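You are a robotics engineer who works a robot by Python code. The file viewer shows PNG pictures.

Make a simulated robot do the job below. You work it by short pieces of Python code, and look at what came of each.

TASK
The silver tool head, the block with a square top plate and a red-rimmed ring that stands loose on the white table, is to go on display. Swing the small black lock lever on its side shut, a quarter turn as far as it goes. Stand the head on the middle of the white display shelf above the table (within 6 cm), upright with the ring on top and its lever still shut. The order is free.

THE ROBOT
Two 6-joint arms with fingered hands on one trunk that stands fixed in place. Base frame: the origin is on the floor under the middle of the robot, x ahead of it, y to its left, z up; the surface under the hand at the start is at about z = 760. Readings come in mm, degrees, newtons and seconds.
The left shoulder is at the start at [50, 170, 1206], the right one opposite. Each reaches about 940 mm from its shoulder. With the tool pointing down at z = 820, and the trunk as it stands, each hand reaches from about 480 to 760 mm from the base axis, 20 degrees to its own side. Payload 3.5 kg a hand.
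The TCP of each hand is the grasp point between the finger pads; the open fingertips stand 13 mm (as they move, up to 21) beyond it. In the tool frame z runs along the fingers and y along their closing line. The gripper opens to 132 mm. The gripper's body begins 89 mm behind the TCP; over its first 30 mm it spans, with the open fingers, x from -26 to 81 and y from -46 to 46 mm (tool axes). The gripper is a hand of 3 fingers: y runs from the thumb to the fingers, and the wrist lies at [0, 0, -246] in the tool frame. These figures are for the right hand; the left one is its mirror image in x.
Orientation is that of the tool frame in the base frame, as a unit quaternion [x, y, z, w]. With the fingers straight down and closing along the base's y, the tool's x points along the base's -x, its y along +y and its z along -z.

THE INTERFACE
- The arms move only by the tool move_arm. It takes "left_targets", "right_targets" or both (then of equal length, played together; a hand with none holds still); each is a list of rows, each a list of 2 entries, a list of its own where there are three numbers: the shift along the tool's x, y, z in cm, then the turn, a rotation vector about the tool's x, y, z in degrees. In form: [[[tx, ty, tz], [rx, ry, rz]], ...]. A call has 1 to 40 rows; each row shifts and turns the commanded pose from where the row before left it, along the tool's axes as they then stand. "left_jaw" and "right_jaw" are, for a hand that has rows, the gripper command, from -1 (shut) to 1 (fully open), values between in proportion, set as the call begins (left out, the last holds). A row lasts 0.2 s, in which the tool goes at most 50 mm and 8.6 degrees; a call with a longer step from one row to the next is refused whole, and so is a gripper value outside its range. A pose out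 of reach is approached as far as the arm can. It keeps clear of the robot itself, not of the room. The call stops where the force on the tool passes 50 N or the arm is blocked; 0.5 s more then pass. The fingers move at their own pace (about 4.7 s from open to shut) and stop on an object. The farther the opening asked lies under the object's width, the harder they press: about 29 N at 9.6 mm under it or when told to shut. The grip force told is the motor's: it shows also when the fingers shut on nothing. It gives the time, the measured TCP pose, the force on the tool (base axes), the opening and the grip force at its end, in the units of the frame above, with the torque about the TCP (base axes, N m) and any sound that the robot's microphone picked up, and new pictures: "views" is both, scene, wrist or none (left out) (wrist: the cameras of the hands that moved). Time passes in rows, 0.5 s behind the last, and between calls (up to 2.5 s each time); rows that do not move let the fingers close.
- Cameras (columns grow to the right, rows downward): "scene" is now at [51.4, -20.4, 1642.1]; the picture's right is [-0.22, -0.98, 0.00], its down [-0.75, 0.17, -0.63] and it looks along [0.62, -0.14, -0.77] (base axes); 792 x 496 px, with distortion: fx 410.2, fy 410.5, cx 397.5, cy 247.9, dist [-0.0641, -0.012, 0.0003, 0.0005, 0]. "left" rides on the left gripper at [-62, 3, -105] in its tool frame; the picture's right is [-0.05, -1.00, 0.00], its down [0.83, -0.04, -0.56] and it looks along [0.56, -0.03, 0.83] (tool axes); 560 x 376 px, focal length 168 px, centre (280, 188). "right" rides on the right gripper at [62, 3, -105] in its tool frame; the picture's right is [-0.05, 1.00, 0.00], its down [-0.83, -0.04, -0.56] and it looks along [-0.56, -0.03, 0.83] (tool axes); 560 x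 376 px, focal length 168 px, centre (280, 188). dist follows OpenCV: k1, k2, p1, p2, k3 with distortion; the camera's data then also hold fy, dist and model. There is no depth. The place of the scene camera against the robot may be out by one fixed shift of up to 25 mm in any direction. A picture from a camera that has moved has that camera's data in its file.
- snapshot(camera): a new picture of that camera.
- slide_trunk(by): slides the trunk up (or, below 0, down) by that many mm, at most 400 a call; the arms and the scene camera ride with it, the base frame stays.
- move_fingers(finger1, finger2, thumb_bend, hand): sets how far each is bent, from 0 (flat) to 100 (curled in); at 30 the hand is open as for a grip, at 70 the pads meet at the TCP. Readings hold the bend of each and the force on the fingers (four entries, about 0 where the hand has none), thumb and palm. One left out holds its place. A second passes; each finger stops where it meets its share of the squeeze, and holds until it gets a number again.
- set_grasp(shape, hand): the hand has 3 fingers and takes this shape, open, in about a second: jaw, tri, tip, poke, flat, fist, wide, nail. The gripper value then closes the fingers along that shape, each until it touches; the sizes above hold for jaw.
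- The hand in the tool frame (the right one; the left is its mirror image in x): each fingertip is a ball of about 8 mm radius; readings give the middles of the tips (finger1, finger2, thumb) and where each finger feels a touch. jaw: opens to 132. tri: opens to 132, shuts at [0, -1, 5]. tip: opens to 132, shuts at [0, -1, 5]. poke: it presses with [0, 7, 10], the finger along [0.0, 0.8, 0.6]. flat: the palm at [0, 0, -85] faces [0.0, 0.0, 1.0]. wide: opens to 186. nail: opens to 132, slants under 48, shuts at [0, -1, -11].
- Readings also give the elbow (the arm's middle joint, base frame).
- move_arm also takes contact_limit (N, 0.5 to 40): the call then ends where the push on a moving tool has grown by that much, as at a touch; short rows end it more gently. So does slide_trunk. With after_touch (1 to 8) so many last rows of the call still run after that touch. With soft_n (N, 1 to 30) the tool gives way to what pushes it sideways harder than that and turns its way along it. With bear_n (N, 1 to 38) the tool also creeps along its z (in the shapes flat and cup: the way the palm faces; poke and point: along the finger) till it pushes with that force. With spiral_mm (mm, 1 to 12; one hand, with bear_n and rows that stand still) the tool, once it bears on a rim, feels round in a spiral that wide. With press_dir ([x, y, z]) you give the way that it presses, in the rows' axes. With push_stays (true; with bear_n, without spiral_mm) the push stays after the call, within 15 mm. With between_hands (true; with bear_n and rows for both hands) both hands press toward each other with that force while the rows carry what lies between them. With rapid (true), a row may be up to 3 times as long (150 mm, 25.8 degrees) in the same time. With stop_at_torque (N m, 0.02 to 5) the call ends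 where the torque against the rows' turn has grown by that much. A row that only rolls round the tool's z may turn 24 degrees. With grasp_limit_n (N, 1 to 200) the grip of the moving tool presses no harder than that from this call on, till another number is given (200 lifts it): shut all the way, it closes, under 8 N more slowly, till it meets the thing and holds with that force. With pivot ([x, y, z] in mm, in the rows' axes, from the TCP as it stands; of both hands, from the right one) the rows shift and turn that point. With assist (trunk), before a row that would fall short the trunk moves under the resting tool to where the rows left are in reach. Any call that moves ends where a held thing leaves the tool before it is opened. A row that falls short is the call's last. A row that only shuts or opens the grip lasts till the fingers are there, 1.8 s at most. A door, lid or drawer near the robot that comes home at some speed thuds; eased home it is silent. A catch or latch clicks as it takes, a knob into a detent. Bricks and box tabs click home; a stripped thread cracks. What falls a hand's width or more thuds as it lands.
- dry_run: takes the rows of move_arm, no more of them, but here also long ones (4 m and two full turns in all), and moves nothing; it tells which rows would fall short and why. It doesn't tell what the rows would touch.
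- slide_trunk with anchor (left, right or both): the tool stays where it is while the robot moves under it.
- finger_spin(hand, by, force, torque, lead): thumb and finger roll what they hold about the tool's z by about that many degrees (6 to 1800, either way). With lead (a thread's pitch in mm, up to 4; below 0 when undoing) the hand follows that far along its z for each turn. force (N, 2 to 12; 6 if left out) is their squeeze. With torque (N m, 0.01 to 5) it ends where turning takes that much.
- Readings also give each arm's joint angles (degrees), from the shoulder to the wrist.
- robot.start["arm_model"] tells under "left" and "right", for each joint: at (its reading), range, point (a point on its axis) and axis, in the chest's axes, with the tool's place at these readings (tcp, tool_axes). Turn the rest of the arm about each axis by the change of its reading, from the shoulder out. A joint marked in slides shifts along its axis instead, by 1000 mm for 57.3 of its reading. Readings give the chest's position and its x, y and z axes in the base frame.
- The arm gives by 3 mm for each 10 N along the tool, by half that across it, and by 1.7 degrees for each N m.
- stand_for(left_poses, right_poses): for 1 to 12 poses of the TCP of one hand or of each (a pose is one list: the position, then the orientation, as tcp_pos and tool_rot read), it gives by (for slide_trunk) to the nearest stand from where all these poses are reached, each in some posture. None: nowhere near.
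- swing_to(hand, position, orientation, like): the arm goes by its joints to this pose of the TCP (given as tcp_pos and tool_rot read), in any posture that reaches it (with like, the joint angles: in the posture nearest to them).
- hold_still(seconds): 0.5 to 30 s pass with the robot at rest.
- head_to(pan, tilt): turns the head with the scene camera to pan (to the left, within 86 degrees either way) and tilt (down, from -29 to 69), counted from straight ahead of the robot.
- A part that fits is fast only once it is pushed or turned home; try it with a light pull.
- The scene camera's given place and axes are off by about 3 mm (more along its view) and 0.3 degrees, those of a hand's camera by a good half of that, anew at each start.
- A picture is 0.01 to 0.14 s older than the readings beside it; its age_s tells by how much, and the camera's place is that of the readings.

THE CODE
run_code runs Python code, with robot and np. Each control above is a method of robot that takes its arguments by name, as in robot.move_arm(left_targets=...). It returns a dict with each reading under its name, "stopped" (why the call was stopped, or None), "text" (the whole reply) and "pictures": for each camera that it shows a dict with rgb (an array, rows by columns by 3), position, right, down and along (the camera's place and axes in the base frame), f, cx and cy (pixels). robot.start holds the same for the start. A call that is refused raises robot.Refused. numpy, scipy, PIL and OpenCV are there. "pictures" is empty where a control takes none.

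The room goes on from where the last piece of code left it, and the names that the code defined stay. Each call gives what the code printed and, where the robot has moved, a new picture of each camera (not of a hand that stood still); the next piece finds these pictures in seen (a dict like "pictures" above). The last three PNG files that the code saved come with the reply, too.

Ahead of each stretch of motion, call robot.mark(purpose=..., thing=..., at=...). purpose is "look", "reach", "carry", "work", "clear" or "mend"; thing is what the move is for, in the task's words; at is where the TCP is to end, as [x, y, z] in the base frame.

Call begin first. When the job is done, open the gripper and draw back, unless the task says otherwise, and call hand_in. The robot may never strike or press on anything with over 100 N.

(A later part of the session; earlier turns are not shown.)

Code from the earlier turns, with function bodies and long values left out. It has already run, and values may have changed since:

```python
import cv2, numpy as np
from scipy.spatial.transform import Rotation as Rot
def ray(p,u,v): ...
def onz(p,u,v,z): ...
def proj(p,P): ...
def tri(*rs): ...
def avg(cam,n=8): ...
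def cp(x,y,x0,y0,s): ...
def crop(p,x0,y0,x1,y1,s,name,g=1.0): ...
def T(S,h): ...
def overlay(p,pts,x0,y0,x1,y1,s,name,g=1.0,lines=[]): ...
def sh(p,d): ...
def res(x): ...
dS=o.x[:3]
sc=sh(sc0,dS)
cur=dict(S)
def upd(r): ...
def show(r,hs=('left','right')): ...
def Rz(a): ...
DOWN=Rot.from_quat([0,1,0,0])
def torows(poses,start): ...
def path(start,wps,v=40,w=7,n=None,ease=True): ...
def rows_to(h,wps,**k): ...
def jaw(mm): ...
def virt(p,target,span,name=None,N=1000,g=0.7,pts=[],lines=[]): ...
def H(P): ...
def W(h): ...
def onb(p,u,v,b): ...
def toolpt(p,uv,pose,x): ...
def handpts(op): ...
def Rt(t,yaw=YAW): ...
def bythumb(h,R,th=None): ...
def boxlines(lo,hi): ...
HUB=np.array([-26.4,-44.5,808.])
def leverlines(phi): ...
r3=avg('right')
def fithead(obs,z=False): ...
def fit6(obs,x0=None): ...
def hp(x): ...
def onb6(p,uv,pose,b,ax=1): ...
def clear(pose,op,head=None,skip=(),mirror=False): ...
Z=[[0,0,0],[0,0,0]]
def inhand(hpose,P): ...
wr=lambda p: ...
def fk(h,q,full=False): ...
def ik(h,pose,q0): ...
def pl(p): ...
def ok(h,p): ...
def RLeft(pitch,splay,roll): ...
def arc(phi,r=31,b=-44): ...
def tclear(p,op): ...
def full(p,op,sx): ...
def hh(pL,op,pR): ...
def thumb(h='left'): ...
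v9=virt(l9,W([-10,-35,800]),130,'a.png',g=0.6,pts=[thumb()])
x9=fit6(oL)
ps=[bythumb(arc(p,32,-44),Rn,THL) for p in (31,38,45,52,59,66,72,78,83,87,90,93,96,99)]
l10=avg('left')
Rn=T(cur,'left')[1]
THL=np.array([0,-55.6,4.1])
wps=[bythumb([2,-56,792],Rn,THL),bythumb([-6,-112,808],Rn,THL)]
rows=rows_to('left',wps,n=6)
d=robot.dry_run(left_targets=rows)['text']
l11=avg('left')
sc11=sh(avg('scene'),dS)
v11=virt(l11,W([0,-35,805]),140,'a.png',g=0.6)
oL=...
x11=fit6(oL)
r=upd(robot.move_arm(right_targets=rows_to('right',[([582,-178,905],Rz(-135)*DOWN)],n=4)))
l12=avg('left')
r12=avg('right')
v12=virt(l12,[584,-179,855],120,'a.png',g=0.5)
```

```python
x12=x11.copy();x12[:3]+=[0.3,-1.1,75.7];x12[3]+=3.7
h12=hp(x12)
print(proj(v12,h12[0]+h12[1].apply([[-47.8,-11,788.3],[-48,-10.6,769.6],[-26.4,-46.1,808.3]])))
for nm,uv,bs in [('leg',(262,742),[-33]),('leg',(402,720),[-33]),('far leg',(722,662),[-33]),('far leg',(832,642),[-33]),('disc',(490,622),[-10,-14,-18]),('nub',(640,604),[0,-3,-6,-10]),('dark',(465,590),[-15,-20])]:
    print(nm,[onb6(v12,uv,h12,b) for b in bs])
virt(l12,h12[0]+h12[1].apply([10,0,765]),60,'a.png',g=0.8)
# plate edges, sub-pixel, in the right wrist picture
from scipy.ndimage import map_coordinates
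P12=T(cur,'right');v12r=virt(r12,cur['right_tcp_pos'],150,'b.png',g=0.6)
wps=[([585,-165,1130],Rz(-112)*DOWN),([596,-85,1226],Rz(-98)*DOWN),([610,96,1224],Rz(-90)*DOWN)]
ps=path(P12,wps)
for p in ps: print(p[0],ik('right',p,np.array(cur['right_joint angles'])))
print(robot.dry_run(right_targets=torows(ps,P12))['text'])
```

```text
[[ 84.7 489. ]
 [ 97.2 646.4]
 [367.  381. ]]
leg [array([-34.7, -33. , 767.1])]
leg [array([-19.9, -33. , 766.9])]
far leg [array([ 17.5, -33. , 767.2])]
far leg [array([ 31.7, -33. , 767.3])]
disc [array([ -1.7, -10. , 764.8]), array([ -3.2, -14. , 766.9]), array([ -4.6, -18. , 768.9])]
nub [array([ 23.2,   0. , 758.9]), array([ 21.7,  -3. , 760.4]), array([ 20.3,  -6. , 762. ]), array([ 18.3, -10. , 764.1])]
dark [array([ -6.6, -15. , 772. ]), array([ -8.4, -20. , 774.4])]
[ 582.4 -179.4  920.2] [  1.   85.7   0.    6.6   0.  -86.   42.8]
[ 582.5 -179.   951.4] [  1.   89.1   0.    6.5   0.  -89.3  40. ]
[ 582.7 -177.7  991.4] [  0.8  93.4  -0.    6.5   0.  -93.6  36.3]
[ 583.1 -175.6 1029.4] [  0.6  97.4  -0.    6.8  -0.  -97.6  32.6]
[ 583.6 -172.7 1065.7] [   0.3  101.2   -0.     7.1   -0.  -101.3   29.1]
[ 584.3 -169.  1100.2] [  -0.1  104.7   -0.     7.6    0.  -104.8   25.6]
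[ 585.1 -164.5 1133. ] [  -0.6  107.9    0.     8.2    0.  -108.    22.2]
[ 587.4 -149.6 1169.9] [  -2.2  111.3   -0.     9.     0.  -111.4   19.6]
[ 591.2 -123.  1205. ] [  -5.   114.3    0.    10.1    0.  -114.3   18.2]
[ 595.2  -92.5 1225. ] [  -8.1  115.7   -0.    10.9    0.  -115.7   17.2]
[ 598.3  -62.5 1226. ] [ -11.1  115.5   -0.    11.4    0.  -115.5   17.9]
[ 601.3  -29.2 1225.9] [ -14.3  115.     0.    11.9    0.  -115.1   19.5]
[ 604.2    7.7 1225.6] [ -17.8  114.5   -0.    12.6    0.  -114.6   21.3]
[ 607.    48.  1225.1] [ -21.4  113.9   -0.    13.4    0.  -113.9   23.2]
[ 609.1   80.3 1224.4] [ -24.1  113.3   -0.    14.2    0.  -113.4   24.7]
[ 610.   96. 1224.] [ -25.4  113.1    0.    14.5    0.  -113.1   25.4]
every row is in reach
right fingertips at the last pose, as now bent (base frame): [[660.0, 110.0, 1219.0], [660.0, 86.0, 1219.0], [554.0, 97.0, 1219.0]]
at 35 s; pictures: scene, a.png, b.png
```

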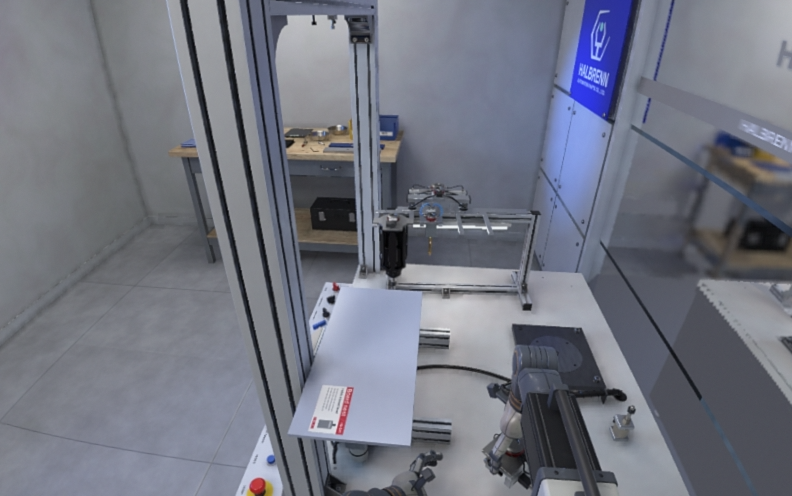

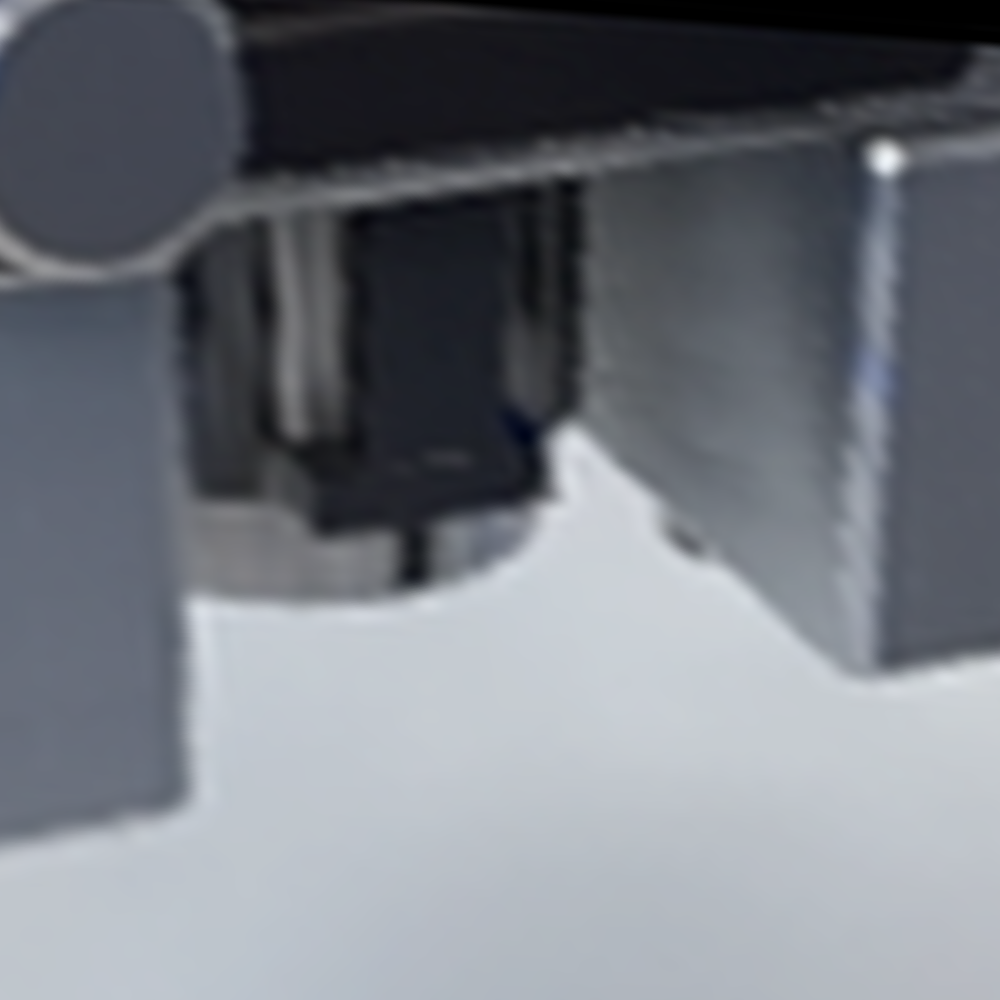

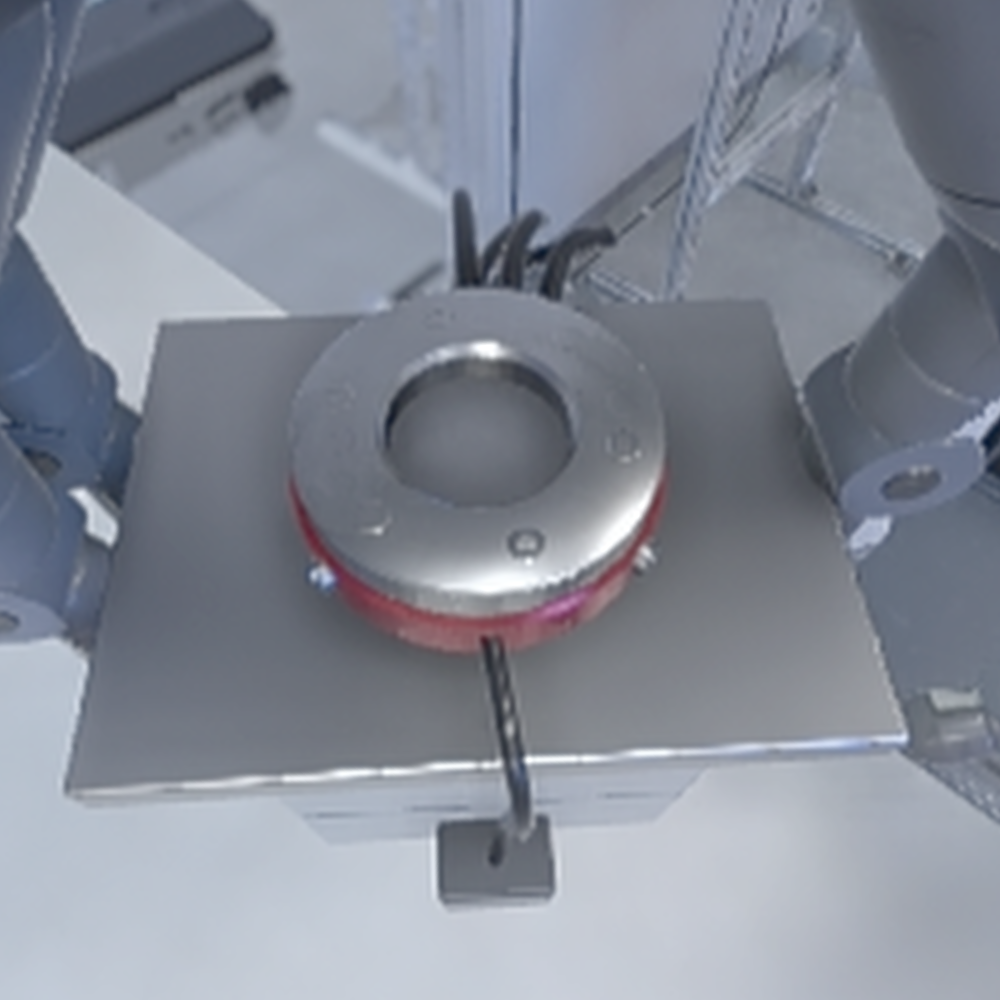

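```python
from scipy.ndimage import gaussian_filter1d
def edge(v,a,b,w=10,n=40,mode='grad',sgn=0):
    g=v['rgb'].astype(float).mean(2);a=np.array(a,float);b=np.array(b,float);t=(b-a)/np.linalg.norm(b-a);nn=np.array([-t[1],t[0]]);out=[]
    o=np.arange(-w,w+.01,.25)
    for s in np.linspace(0,1,n):
        c=a+(b-a)*s
        pr=np.mean([map_coordinates(g,((c+k*t)[None]+o[:,None]*nn).T[::-1],order=1) for k in(-4,-2,0,2,4)],0)
        d=gaussian_filter1d(pr,5,order=1) if mode=='grad' else gaussian_filter1d(pr,5)
        d=np.abs(d) if sgn==0 else sgn*d
        out.append(c+o[np.argmax(d)]*nn)
    return np.array(out)
v=v12r
E={'near':edge(v,(90,793),(890,739),mode='peak'),
   'far':np.r_[edge(v,(170,323),(275,319),n=15),edge(v,(695,301),(758,299),n=10)],
   'left':np.r_[edge(v,(159,335),(145,400),n=10),edge(v,(92,665),(68,780),n=15)],
   'right':np.r_[edge(v,(769,310),(795,385),n=10),edge(v,(855,570),(900,720),n=18)],
   'bot':np.r_[edge(v,(335,843),(430,837),n=12),edge(v,(560,828),(660,821),n=12)]}
def plane(v,uv):
    D=np.array([ray(v,*p)[1] for p in uv]);keep=np.ones(len(D),bool)
    for i in range(4):
        n=np.linalg.svd(D[keep])[2][-1];e=D@n*v['f'];keep=np.abs(e)<max(1.0,2*e[keep].std())
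    return n,e[keep].std(),keep.sum()
Nn={k:plane(v,e) for k,e in E.items()};print({k:(round(x[1],2),x[2]) for k,x in Nn.items()})
Rt0=P12[1]*DOWN
np.set_printoptions(precision=2)
def dirn(a,b,ax):
    d=Rt0.inv().apply(np.cross(a,b));d/=np.linalg.norm(d);return d*np.sign(d[ax])
bdir=dirn(Nn['near'][0],Nn['far'][0],1);adir=dirn(Nn['left'][0],Nn['right'][0],0)
print('b',np.degrees(bdir),'a',np.degrees(adir),'b via bot',np.degrees(dirn(Nn['bot'][0],Nn['far'][0],1)))
print('b via a & far',np.degrees(dirn(Rt0.apply(adir),Nn['far'][0],1)))
x12r=fit6([(v,[-39,-50,840.5],(908,738)),(v,[36,-50,840.5],(766,298)),(v,[-39,50,840.5],(64,794)),(v,[36,50,840.5],(161,323)),(v,[-47.8,-11,788.3],(555,893)),(v,[-47.9,7.5,788.2],(439,901))])
IH=inhand(hp(x12r),P12);print(IH[0]+IH[1].apply([0,0,836.5]),(DOWN*IH[1]).as_euler('ZYX',degrees=True),Rt0.as_euler('ZYX',degrees=True))
```

```text
{'near': (np.float64(0.76), np.int64(37)), 'far': (np.float64(0.47), np.int64(24)), 'left': (np.float64(0.3), np.int64(25)), 'right': (np.float64(0.64), np.int64(27)), 'bot': (np.float64(0.55), np.int64(23))}
b [-0.02 57.28  1.22] a [57.29 -0.23  0.42] b via bot [ 0.06 57.28  1.14]
b via a & far [ 0.23 57.29  0.97]
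[ 586.23 -181.66  869.91 -135.38    0.11    1.62] [-2.12  3.27 -5.91  2.25 -2.64 -0.61  1.17 -6.1   2.69 -0.07  8.66  0.52]
[ 1.13  3.19 -1.11] [-0.15  0.27  1.82] [-135.23   -0.17   -0.19]
at 35 s; pictures: none, as the robot has not moved
```

```python
np.set_printoptions(precision=1)
RP=Rz(-90)*Rot.from_euler('x',-1.1,degrees=True)*Rot.from_euler('y',0.2,degrees=True)*DOWN
wps=[([596,-165,1125],Rz(-112)*DOWN),([612,-70,1227],Rz(-97)*DOWN),([610,96,1222],RP)]
rows=rows_to('right',wps,v=36);d=robot.dry_run(right_targets=rows)['text'];print(len(rows),d)
assert d.startswith('every')
robot.mark(purpose='carry',thing='silver tool head',at=[610,96,1207])
r=upd(robot.move_arm(right_targets=rows));show(r,['right'])
print((T(cur,'right')[1]*DOWN).as_euler('ZYX',degrees=True))
r13=avg('right');sc13=sh(avg('scene'),dS);virt(sc13,[610,96,1200],300,'a.png',g=0.8)
```

```text
18 every row is in reach
right fingertips at the last pose, as now bent (base frame): [[659.0, 110.0, 1216.0], [660.0, 86.0, 1216.0], [554.0, 97.0, 1219.0]]
stopped None clock 39.8
right {'tcp_pos': [605.1, 97.3, 1220.8], 'tool_rot': [0.706, 0.708, -0.003, -0.007], 'wrist_force': [-0.1, -0.6, -9.3], 'ft_torque': [-0.02, 0.01, -0.04], 'grip_width': 88.6, 'finger_force': 29.1, 'shape': 'jaw', 'bend': [43.0, 43.0, 44.0], 'finger forces': [16.5, 14.6, 0.0, 0.0, 31.9, 0.1], 'fingertips': [[12.0, 53.2, 5.4], [-11.9, 53.0, 5.5], [0.1, -53.0, 4.3]], 'touch': [[12.2, 52.4, -2.6], [-11.0, 52.0, -3.8], [0.5, -47.6, -2.8]], 'joint angles': [-25.5, 113.1, 0.0, 14.4, 0.6, -113.5, 25.6], 'elbow': [523.2, 58.4, 1427.8]}
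{"right joints allow a turn about the tool's z of": [140.0, -190.0], 'trunk travel left (down, up)': [-691.0, 19.0], 'chest position': [1.5, 0.1, 1204.1], 'head pan, tilt': [6.0, 30.0]}
[-89.8   0.3  -0.8]
at 40 s; pictures: scene, right, a.png
```

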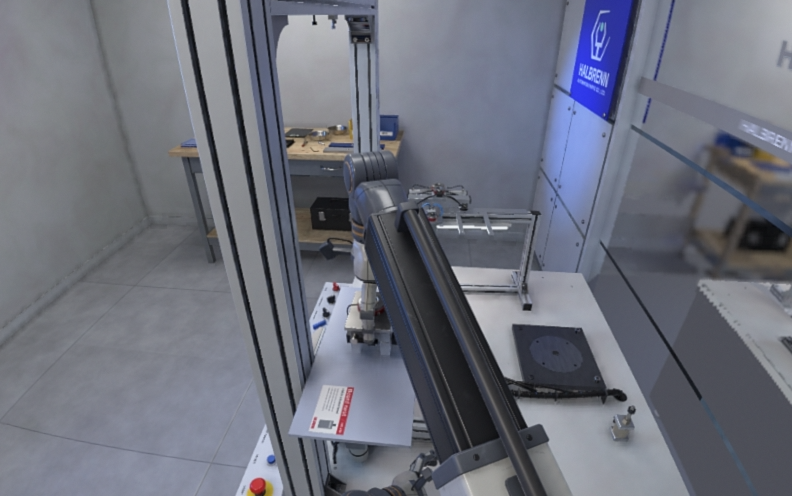

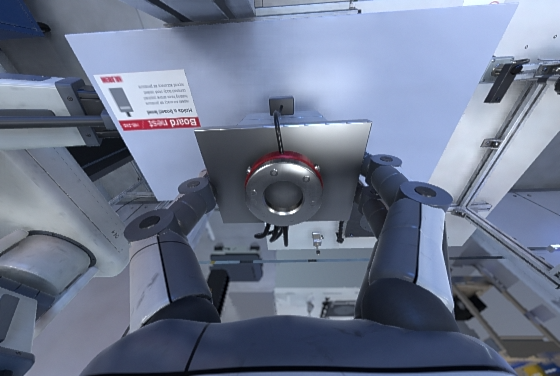

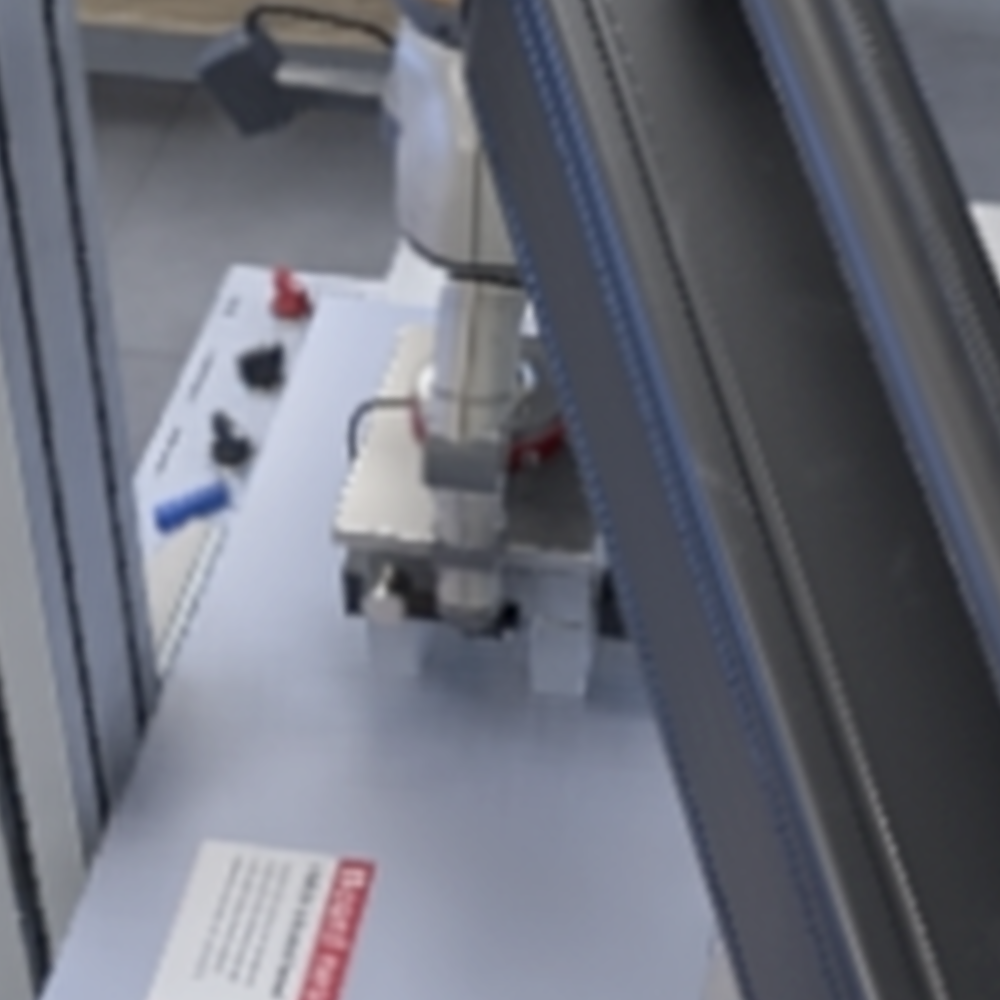

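```python
for a,b in [((65,34),(736,1172)),((519,2.5),(810,566)),((93.5,74.5),(815,1143)),((121,131),(960,1120))]:
    print(tri(ray(r13,*a),ray(sc,*cp(*b,0,0,4))))
print([onz(r13,*a,1135) for a in [(65,34),(519,2.5),(156,196),(452,205),(300,222)]])
```

```text
(array([ 425.9,  197.4, 1134.4]), [2.2, 2.2])
(array([ 797. ,  198.7, 1133.6]), [0.2, 0.2])
(array([ 431.8,  168.7, 1135.2]), [1.7, 1.7])
(array([ 429.1,  116.1, 1136.5]), [2.2, 2.2])
[array([ 425.5,  199.4, 1135. ]), array([ 795.5,  198.6, 1135. ]), array([ 424.7,   27.2, 1135. ]), array([ 846.9,   -5.4, 1135. ]), array([ 630.1,  -31.5, 1135. ])]
at 40 s; pictures: none, as the robot has not moved
```

```python
st=T(cur,'right')
ps=[(np.array(p,float),RP) for p in [[606,100,1218.5],[607.5,103,1214],[608,104,1210.5]]+[[608,104,1209-1.2*i] for i in range(12)]]
robot.mark(purpose='carry',thing='silver tool head',at=[608,104,1205])
r=upd(robot.move_arm(right_targets=torows(ps,st),contact_limit=8));show(r,['right'])
print((T(cur,'right')[1]*DOWN).as_euler('ZYX',degrees=True))
```

```text
stopped stopped in row 11 (right hand): the force on the tool changed by as much as was asked; the commanded pose now lies on the row's line, as far along as the tool got clock 42.5
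right {'tcp_pos': [609.3, 103.8, 1207.2], 'tool_rot': [0.706, 0.708, -0.006, -0.008], 'wrist_force': [0.2, -0.5, -5.8], 'ft_torque': [-0.03, 0.0, 0.01], 'grip_width': 88.5, 'finger_force': 28.4, 'shape': 'jaw', 'bend': [43.0, 43.0, 44.0], 'finger forces': [15.4, 14.6, 0.0, 0.0, 31.3, 0.1], 'fingertips': [[12.0, 53.2, 5.4], [-11.9, 53.0, 5.5], [0.1, -53.0, 4.3]], 'touch': [[11.6, 52.6, -3.8], [-11.5, 52.0, -3.6], [0.3, -48.0, -2.9]], 'joint angles': [-25.8, 111.7, 0.0, 14.5, 0.8, -112.7, 25.9], 'elbow': [528.9, 62.6, 1418.4]}
{"right joints allow a turn about the tool's z of": [140.0, -190.0], 'trunk travel left (down, up)': [-691.0, 19.0], 'chest position': [1.4, -0.1, 1204.0], 'head pan, tilt': [6.0, 30.0], 'stopped in row 11 (right hand)': "the force on the tool changed by as much as was asked; the commanded pose now lies on the row's line, as far along as the tool got"}
[-89.8   0.2  -1.1]
at 42 s; pictures: scene, right
```

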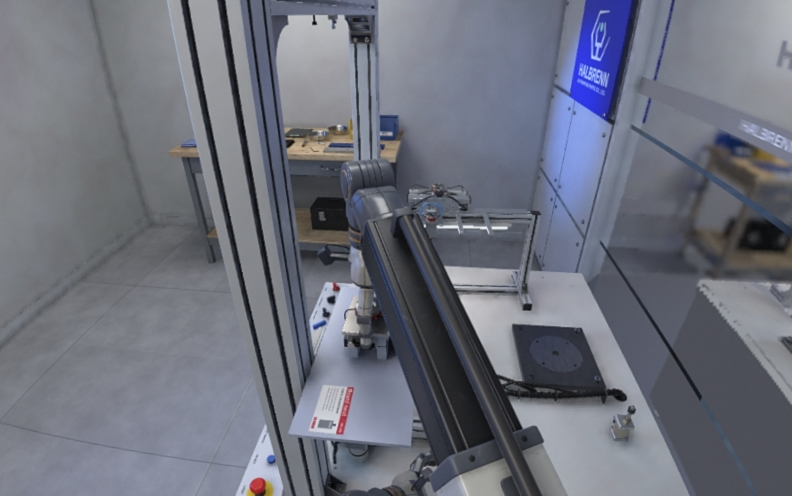

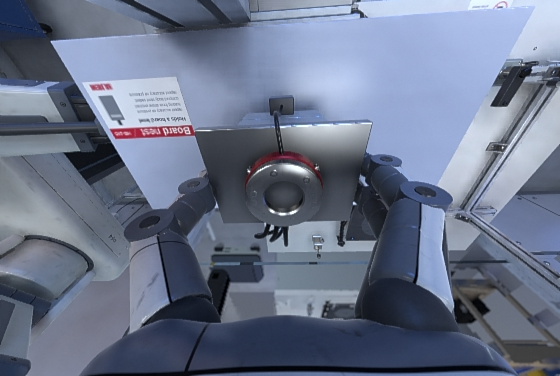

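```python
r=upd(robot.move_arm(right_targets=[[[0,0,.11],[0,0,0]]]*2+[Z]*3));show(r,['right'])
print((T(cur,'right')[1]*DOWN).as_euler('ZYX',degrees=True))
def level(p,hpose,name=None):
    Wd=lambda h:hpose[0]+hpose[1].apply(h)
    v=virt(p,Wd([0,0,836]),150,name,g=0.6);u=lambda a,b:proj(v,Wd([a,b,840.5]))[0]
    E={'near':edge(v,u(-39,46),u(-39,-46),w=22,mode='peak'),
       'far':np.r_[edge(v,u(36,47),u(36,33),w=22,n=12),edge(v,u(36,-35),u(36,-47),w=22,n=12)],
       'left':np.r_[edge(v,u(33,50),u(23,50),w=22,n=10),edge(v,u(-26,50),u(-37,50),w=22,n=12)],
       'right':np.r_[edge(v,u(33,-50),u(20,-50),w=22,n=10),edge(v,u(-20,-50),u(-37,-50),w=22,n=15)]}
    Nn={k:plane(v,e) for k,e in E.items()}
    b=np.cross(Nn['near'][0],Nn['far'][0]);b/=np.linalg.norm(b);b*=np.sign(b@hpose[1].apply([0,1,0]))
    a=np.cross(Nn['left'][0],Nn['right'][0]);a/=np.linalg.norm(a);a*=np.sign(a@hpose[1].apply([1,0,0]))
    print('roll %.2f pitch %.2f'%(np.degrees(b[2]),-np.degrees(a[2])),[round(float(x[1]),1) for x in Nn.values()]);return v
P14=T(cur,'right');h14=(P14[0]+P14[1].apply(IH[0]),P14[1]*IH[1])
r14=avg('right');v14=level(r14,h14,'a.png')
```

```text
stopped None clock 43.5
right {'tcp_pos': [609.2, 103.8, 1206.9], 'tool_rot': [0.706, 0.708, -0.006, -0.008], 'wrist_force': [-0.1, -0.8, -2.3], 'mean force': [0.03, -0.79, -3.58], 'ft_torque': [-0.01, -0.02, -0.01], 'grip_width': 88.6, 'finger_force': 28.8, 'shape': 'jaw', 'bend': [43.0, 43.0, 44.0], 'finger forces': [14.8, 13.9, 0.1, 0.0, 30.8, 0.0], 'fingertips': [[12.0, 53.2, 5.4], [-11.9, 53.0, 5.5], [0.1, -53.0, 4.3]], 'touch': [[11.9, 51.6, -3.7], [-11.3, 51.8, -3.3], [0.2, -48.2, -3.2]], 'joint angles': [-25.8, 111.7, 0.0, 14.5, 0.8, -112.7, 25.9], 'elbow': [528.9, 62.6, 1418.4]}
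{"right joints allow a turn about the tool's z of": [140.0, -190.0], 'trunk travel left (down, up)': [-691.0, 19.0], 'chest position': [1.1, -0.1, 1204.1], 'head pan, tilt': [6.0, 30.0]}
[-89.8   0.2  -1.1]
roll -0.76 pitch 0.09 [0.2, 0.6, 0.4, 0.3]
at 44 s; pictures: scene, a.png
```

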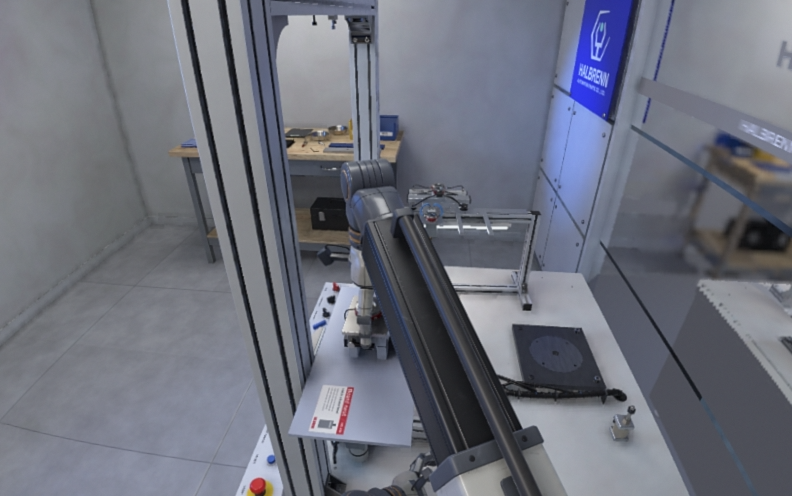

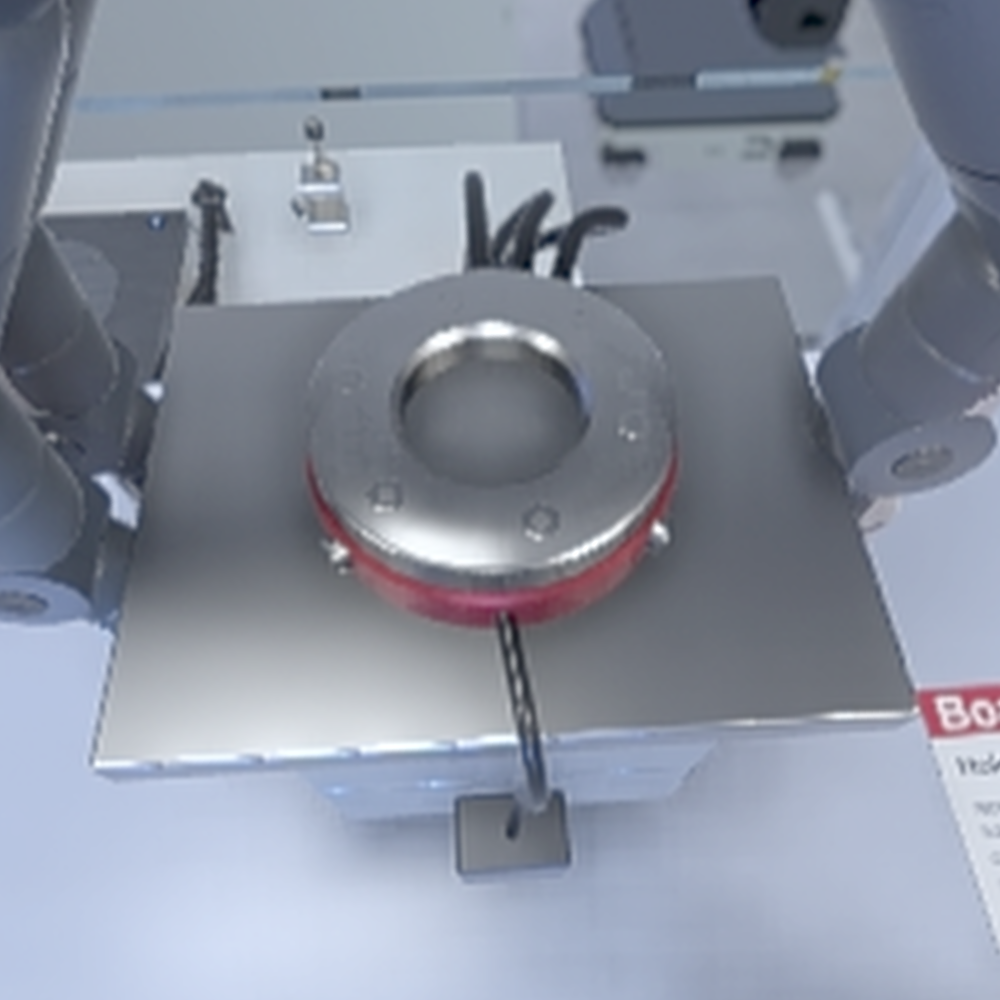

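```python
r=upd(robot.move_arm(right_targets=[[[0,0,.15],[0,0,0]]]+[Z]*2));print(r['right_mean force'],r['right_tcp_pos'])
robot.mark(purpose='clear',thing='silver tool head',at=cur['right_tcp_pos'])
r=upd(robot.move_arm(right_targets=[Z],right_jaw=jaw(101)));show(r,['right'])
r15=avg('right');v15=level(r15,h14,'a.png')
```

```text
[-0.86, -0.57, -0.22] [609.2, 103.8, 1206.8]
stopped None clock 46.8
right {'tcp_pos': [609.3, 104.2, 1207.2], 'tool_rot': [0.705, 0.709, -0.006, -0.009], 'wrist_force': [-1.0, 0.3, -0.5], 'mean force': [0.22, -0.17, -0.97], 'ft_torque': [0.01, 0.01, 0.02], 'grip_width': 101.2, 'finger_force': 0.1, 'shape': 'jaw', 'bend': [39.0, 39.0, 39.0], 'finger forces': [0.0, 0.0, 0.0, 0.0, 0.0, 0.1], 'fingertips': [[12.2, 59.2, 5.6], [-11.4, 58.3, 5.4], [-0.3, -60.1, 4.4]], 'joint angles': [-25.8, 111.7, 0.0, 14.5, 0.8, -112.7, 26.0], 'elbow': [531.9, 59.5, 1415.8]}
{"right joints allow a turn about the tool's z of": [140.0, -190.0], 'trunk travel left (down, up)': [-691.0, 19.0], 'chest position': [2.0, -0.0, 1205.9], 'head pan, tilt': [6.0, 30.0]}
roll -0.93 pitch -0.05 [4.6, 0.3, 0.8, 0.4]
at 47 s; pictures: scene, right, a.png
```

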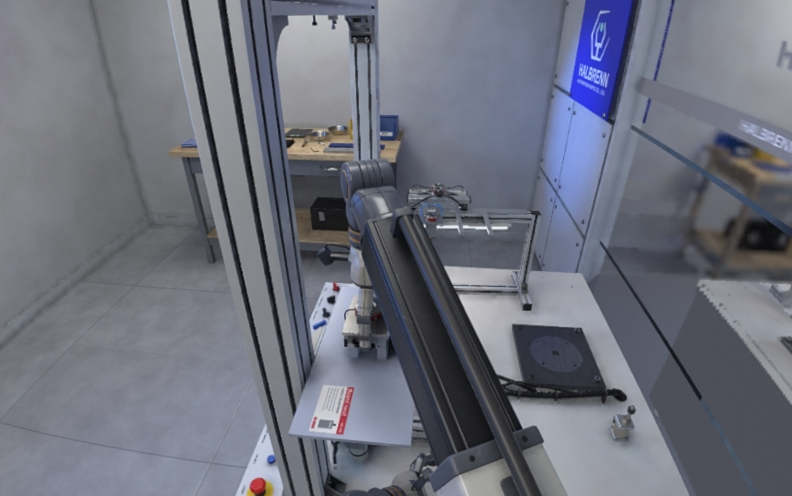

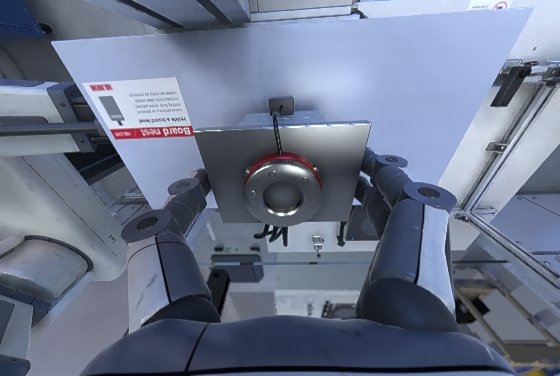

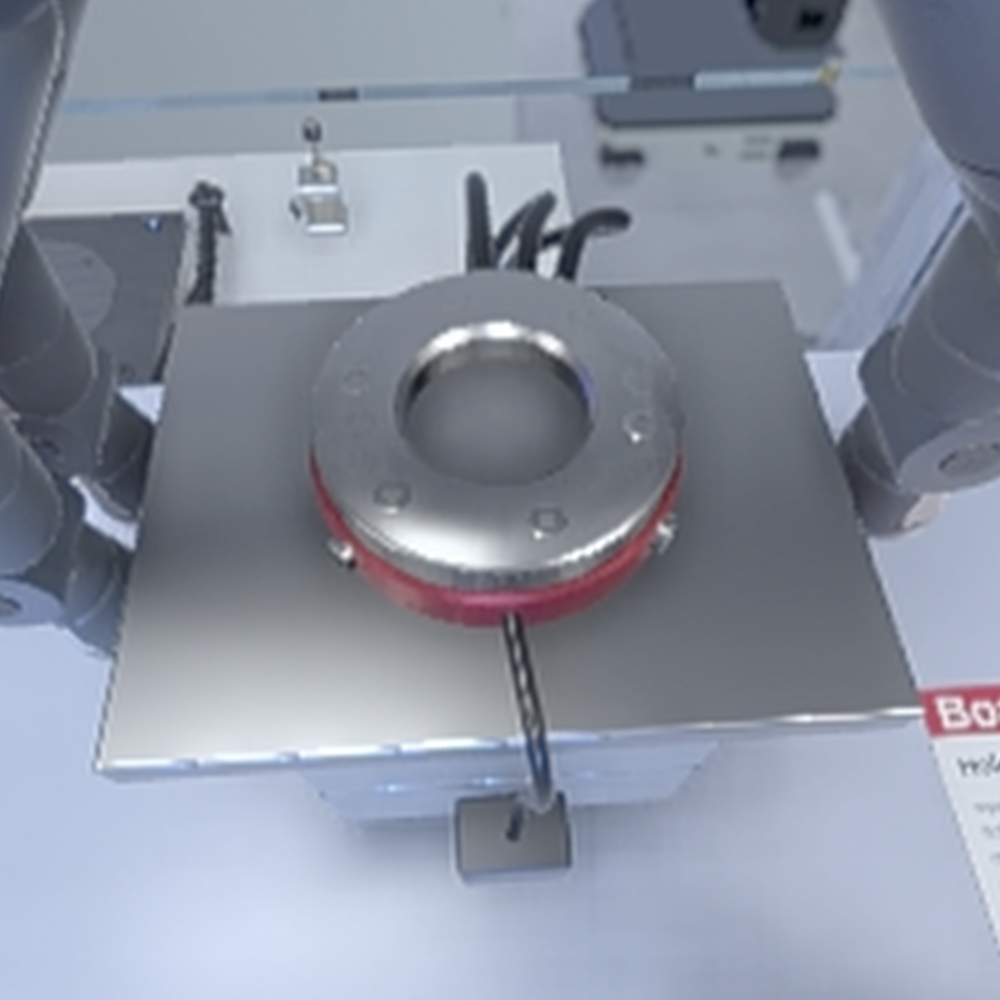

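```python
Rn=T(cur,'right')[1]
wps=[([610,10,1220],Rn),([612,-140,1222],Rz(-90)*Rot.from_euler('x',6,degrees=True)*DOWN)]
rows=[Z]*3+rows_to('right',wps,v=32);d=robot.dry_run(right_targets=rows)['text'];print(d)
assert d.startswith('every')
robot.mark(purpose='clear',thing='silver tool head',at=[612,-140,1222])
r=upd(robot.move_arm(right_targets=rows,right_jaw=1));show(r)
sc16=sh(avg('scene'),dS)
v16=virt(sc16,[610,104,1180],200,'a.png',g=0.8)
C=np.array([612,103.5,375.]);YAW=-90
virt(sc16,[610,104,1180],200,'b.png',g=0.8,lines=boxlines([-39,-50,832.5],[36,50,840.5])+leverlines(90)+[(W([-35,-33,767]),W([32,-33,767]))])
```

```text
every row is in reach
right fingertips at the last pose, as now bent (base frame): [[671.0, -128.0, 1220.0], [669.0, -152.0, 1220.0], [552.0, -140.0, 1209.0]]
stopped None clock 50.5
left {'tcp_pos': [556.7, -58.4, 820.5], 'tool_rot': [0.437, 0.739, -0.162, 0.487], 'wrist_force': [0.7, 0.1, -0.2], 'ft_torque': [0.0, 0.01, -0.01], 'grip_width': 92.7, 'finger_force': 0.2, 'shape': 'jaw', 'bend': [42.0, 42.0, 42.0], 'finger forces': [0.0, 0.0, 0.0, 0.1, 0.1, 0.0], 'fingertips': [[-12.2, 53.0, 7.2], [12.4, 52.5, 5.2], [0.5, -55.2, 3.3]], 'joint angles': [-10.0, 53.9, 0.0, 2.0, 92.3, -33.7, -35.8], 'elbow': [335.8, 119.3, 996.7]}
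right {'tcp_pos': [610.7, -140.6, 1219.5], 'tool_rot': [0.707, 0.705, 0.036, 0.037], 'wrist_force': [-0.8, -0.6, 0.2], 'ft_torque': [0.01, 0.01, 0.02], 'grip_width': 131.9, 'finger_force': 0.1, 'shape': 'jaw', 'bend': [30.0, 30.0, 30.0], 'finger forces': [0.0, 0.0, 0.0, 0.0, 0.1, 0.0], 'fingertips': [[11.9, 73.8, 5.4], [-12.7, 73.9, 5.5], [-0.3, -75.3, 4.3]], 'joint angles': [-3.1, 115.8, 0.0, 10.0, -0.4, -110.0, 3.1], 'elbow': [493.9, -146.2, 1422.5]}
{"right joints allow a turn about the tool's z of": [160.0, -170.0], 'trunk travel left (down, up)': [-691.0, 19.0], 'chest position': [2.0, -0.3, 1205.9], 'head pan, tilt': [6.0, 30.0]}
at 51 s; pictures: scene, right, a.png, b.png
```

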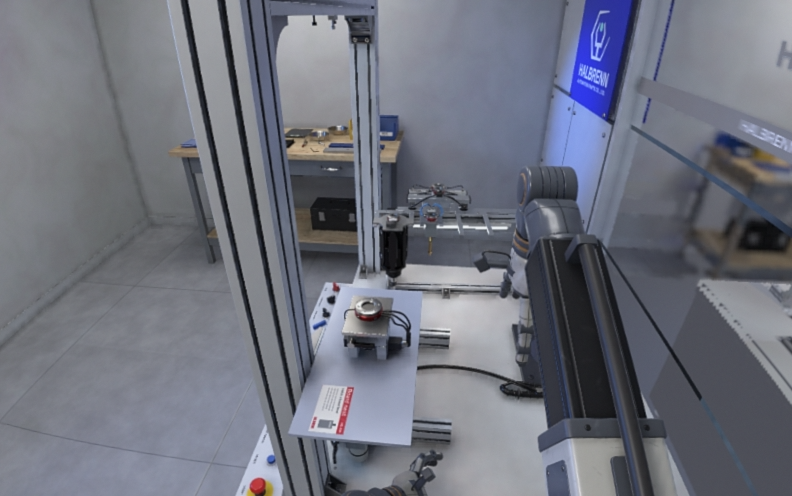

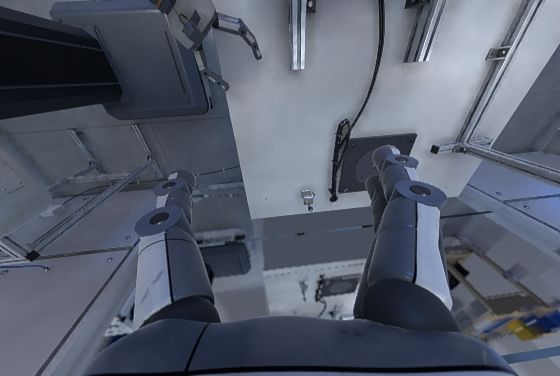

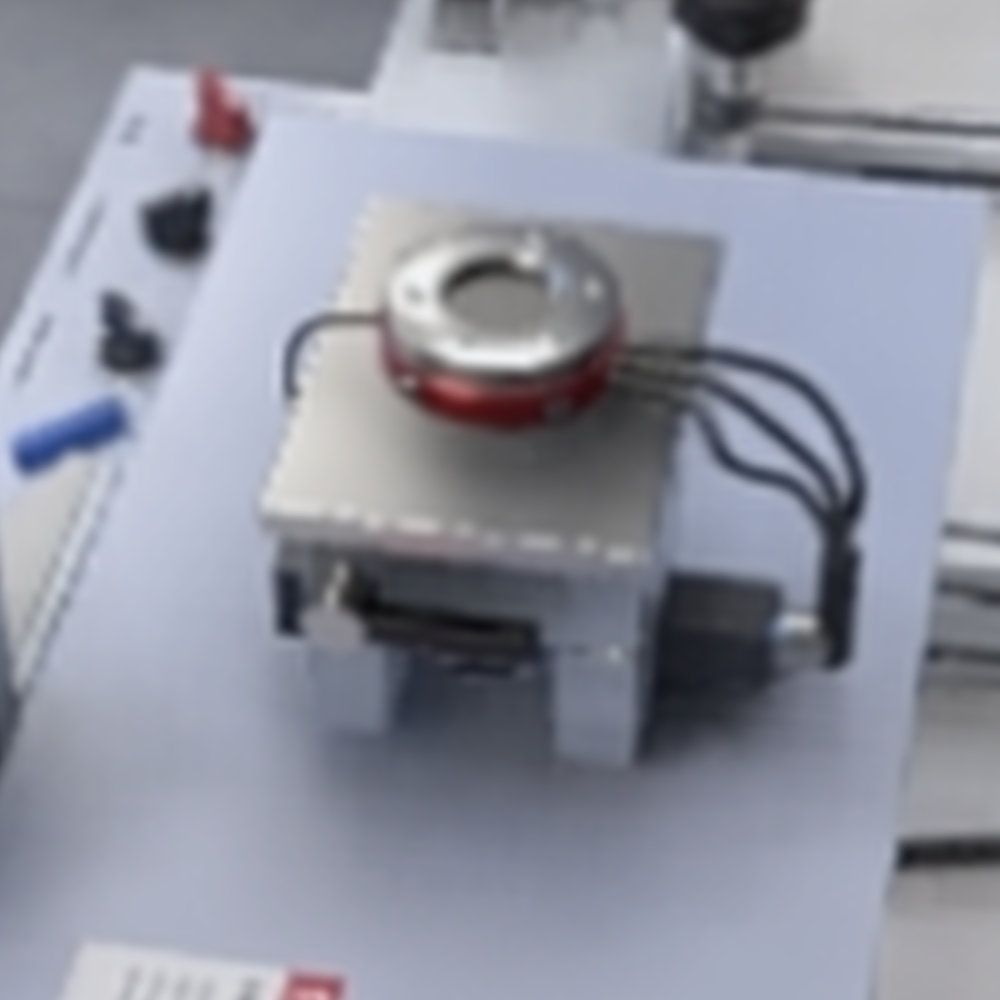

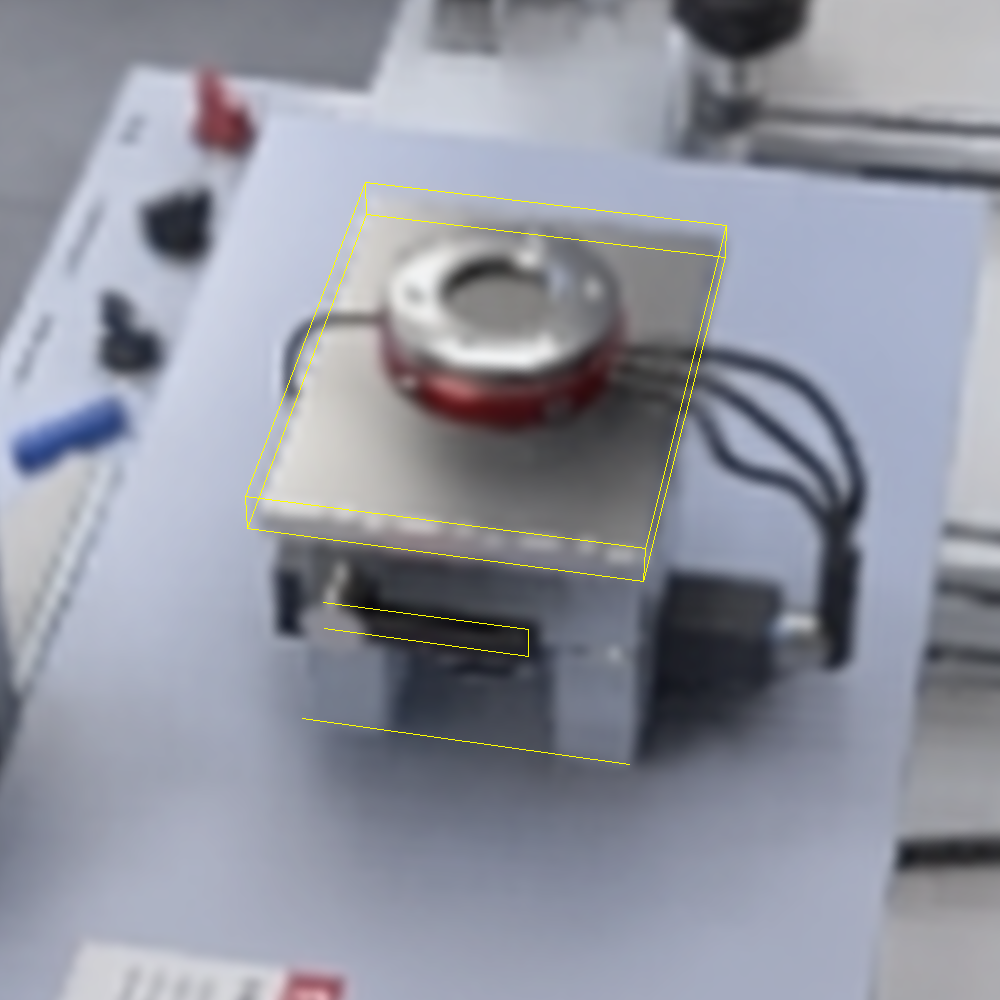

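```python
r=upd(robot.hold_still(seconds=3));print(r.get('heard'))
sc17=sh(avg('scene'),dS)
print(np.abs(sc17['rgb'][290:365,335:415].astype(float)-sc16['rgb'][290:365,335:415]).mean())
v17=virt(sc17,[610,104,1180],200,'a.png',g=0.8)
fit6([(v17,[-39,-50,840.5],(260,508)),(v17,[36,-50,840.5],(645,555)),(v17,[-39,50,840.5],(372,198)),(v17,[36,50,840.5],(724,238)),(v17,[-26.4,-46.1,808.3],(335,625)),(v17,[32,-33,767],(632,768)),(v17,[-1.5,0,858],(497,292))],x0=[612,104,1175,-90,0,0])
```

```text
None
0.6754444444444444
[ 623.9  104.8 1162.5  -89.8   -0.4    0.1] [-3.  -1.6  1.5 -0.5 -1.   0.7  0.2 -0.4 -2.4 -0.3  1.7 -2.5  3.   4.6]
at 54 s; pictures: scene, a.png
```

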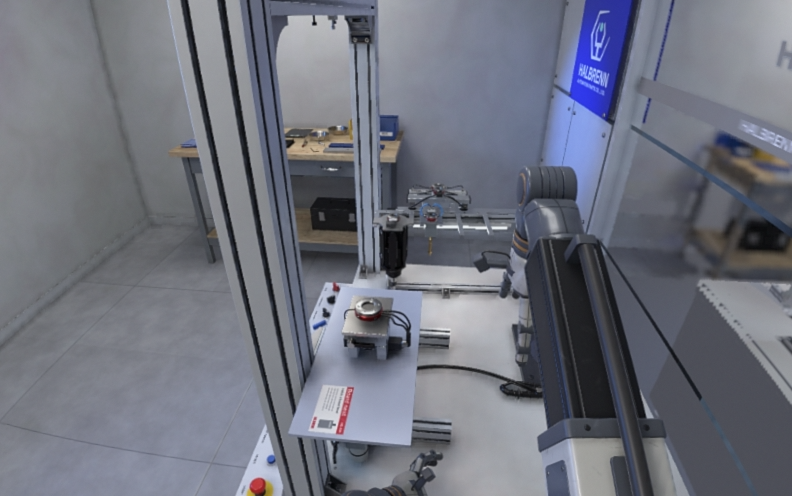

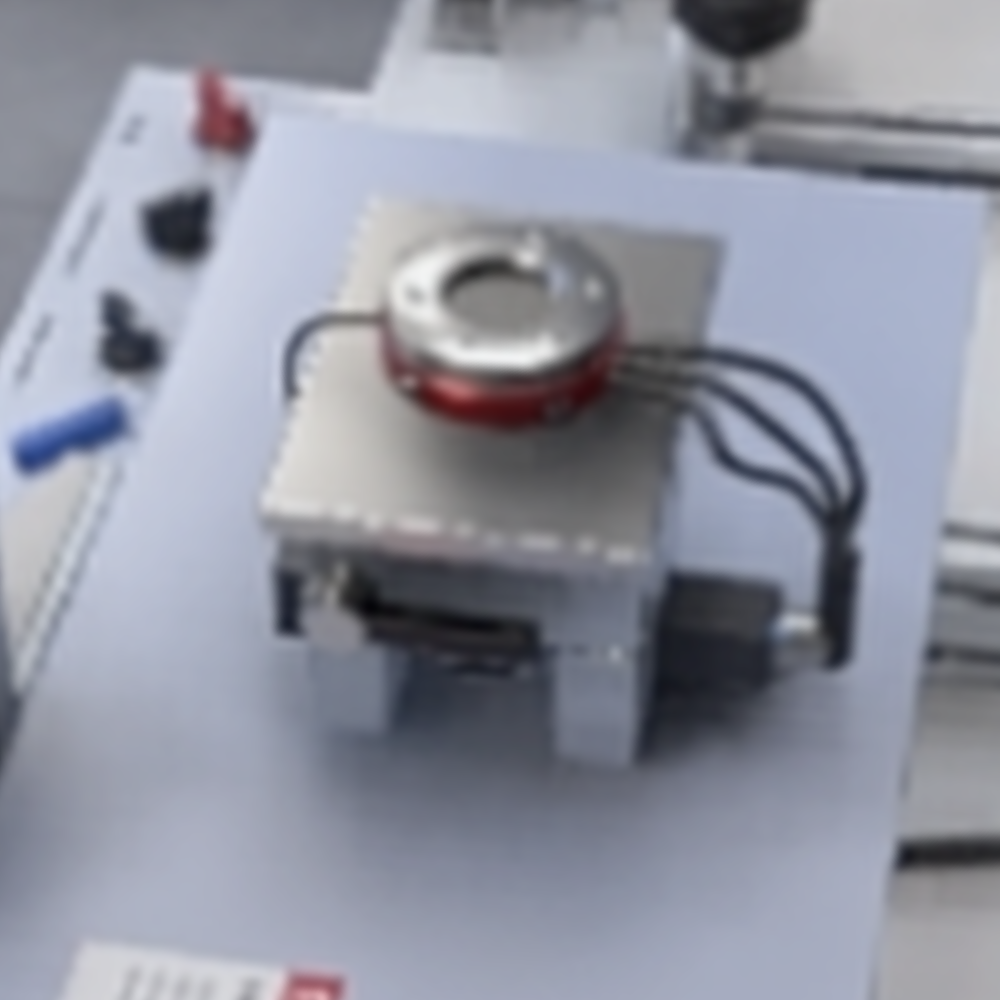

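Request:
hand_in()

```text
Handed in.
```

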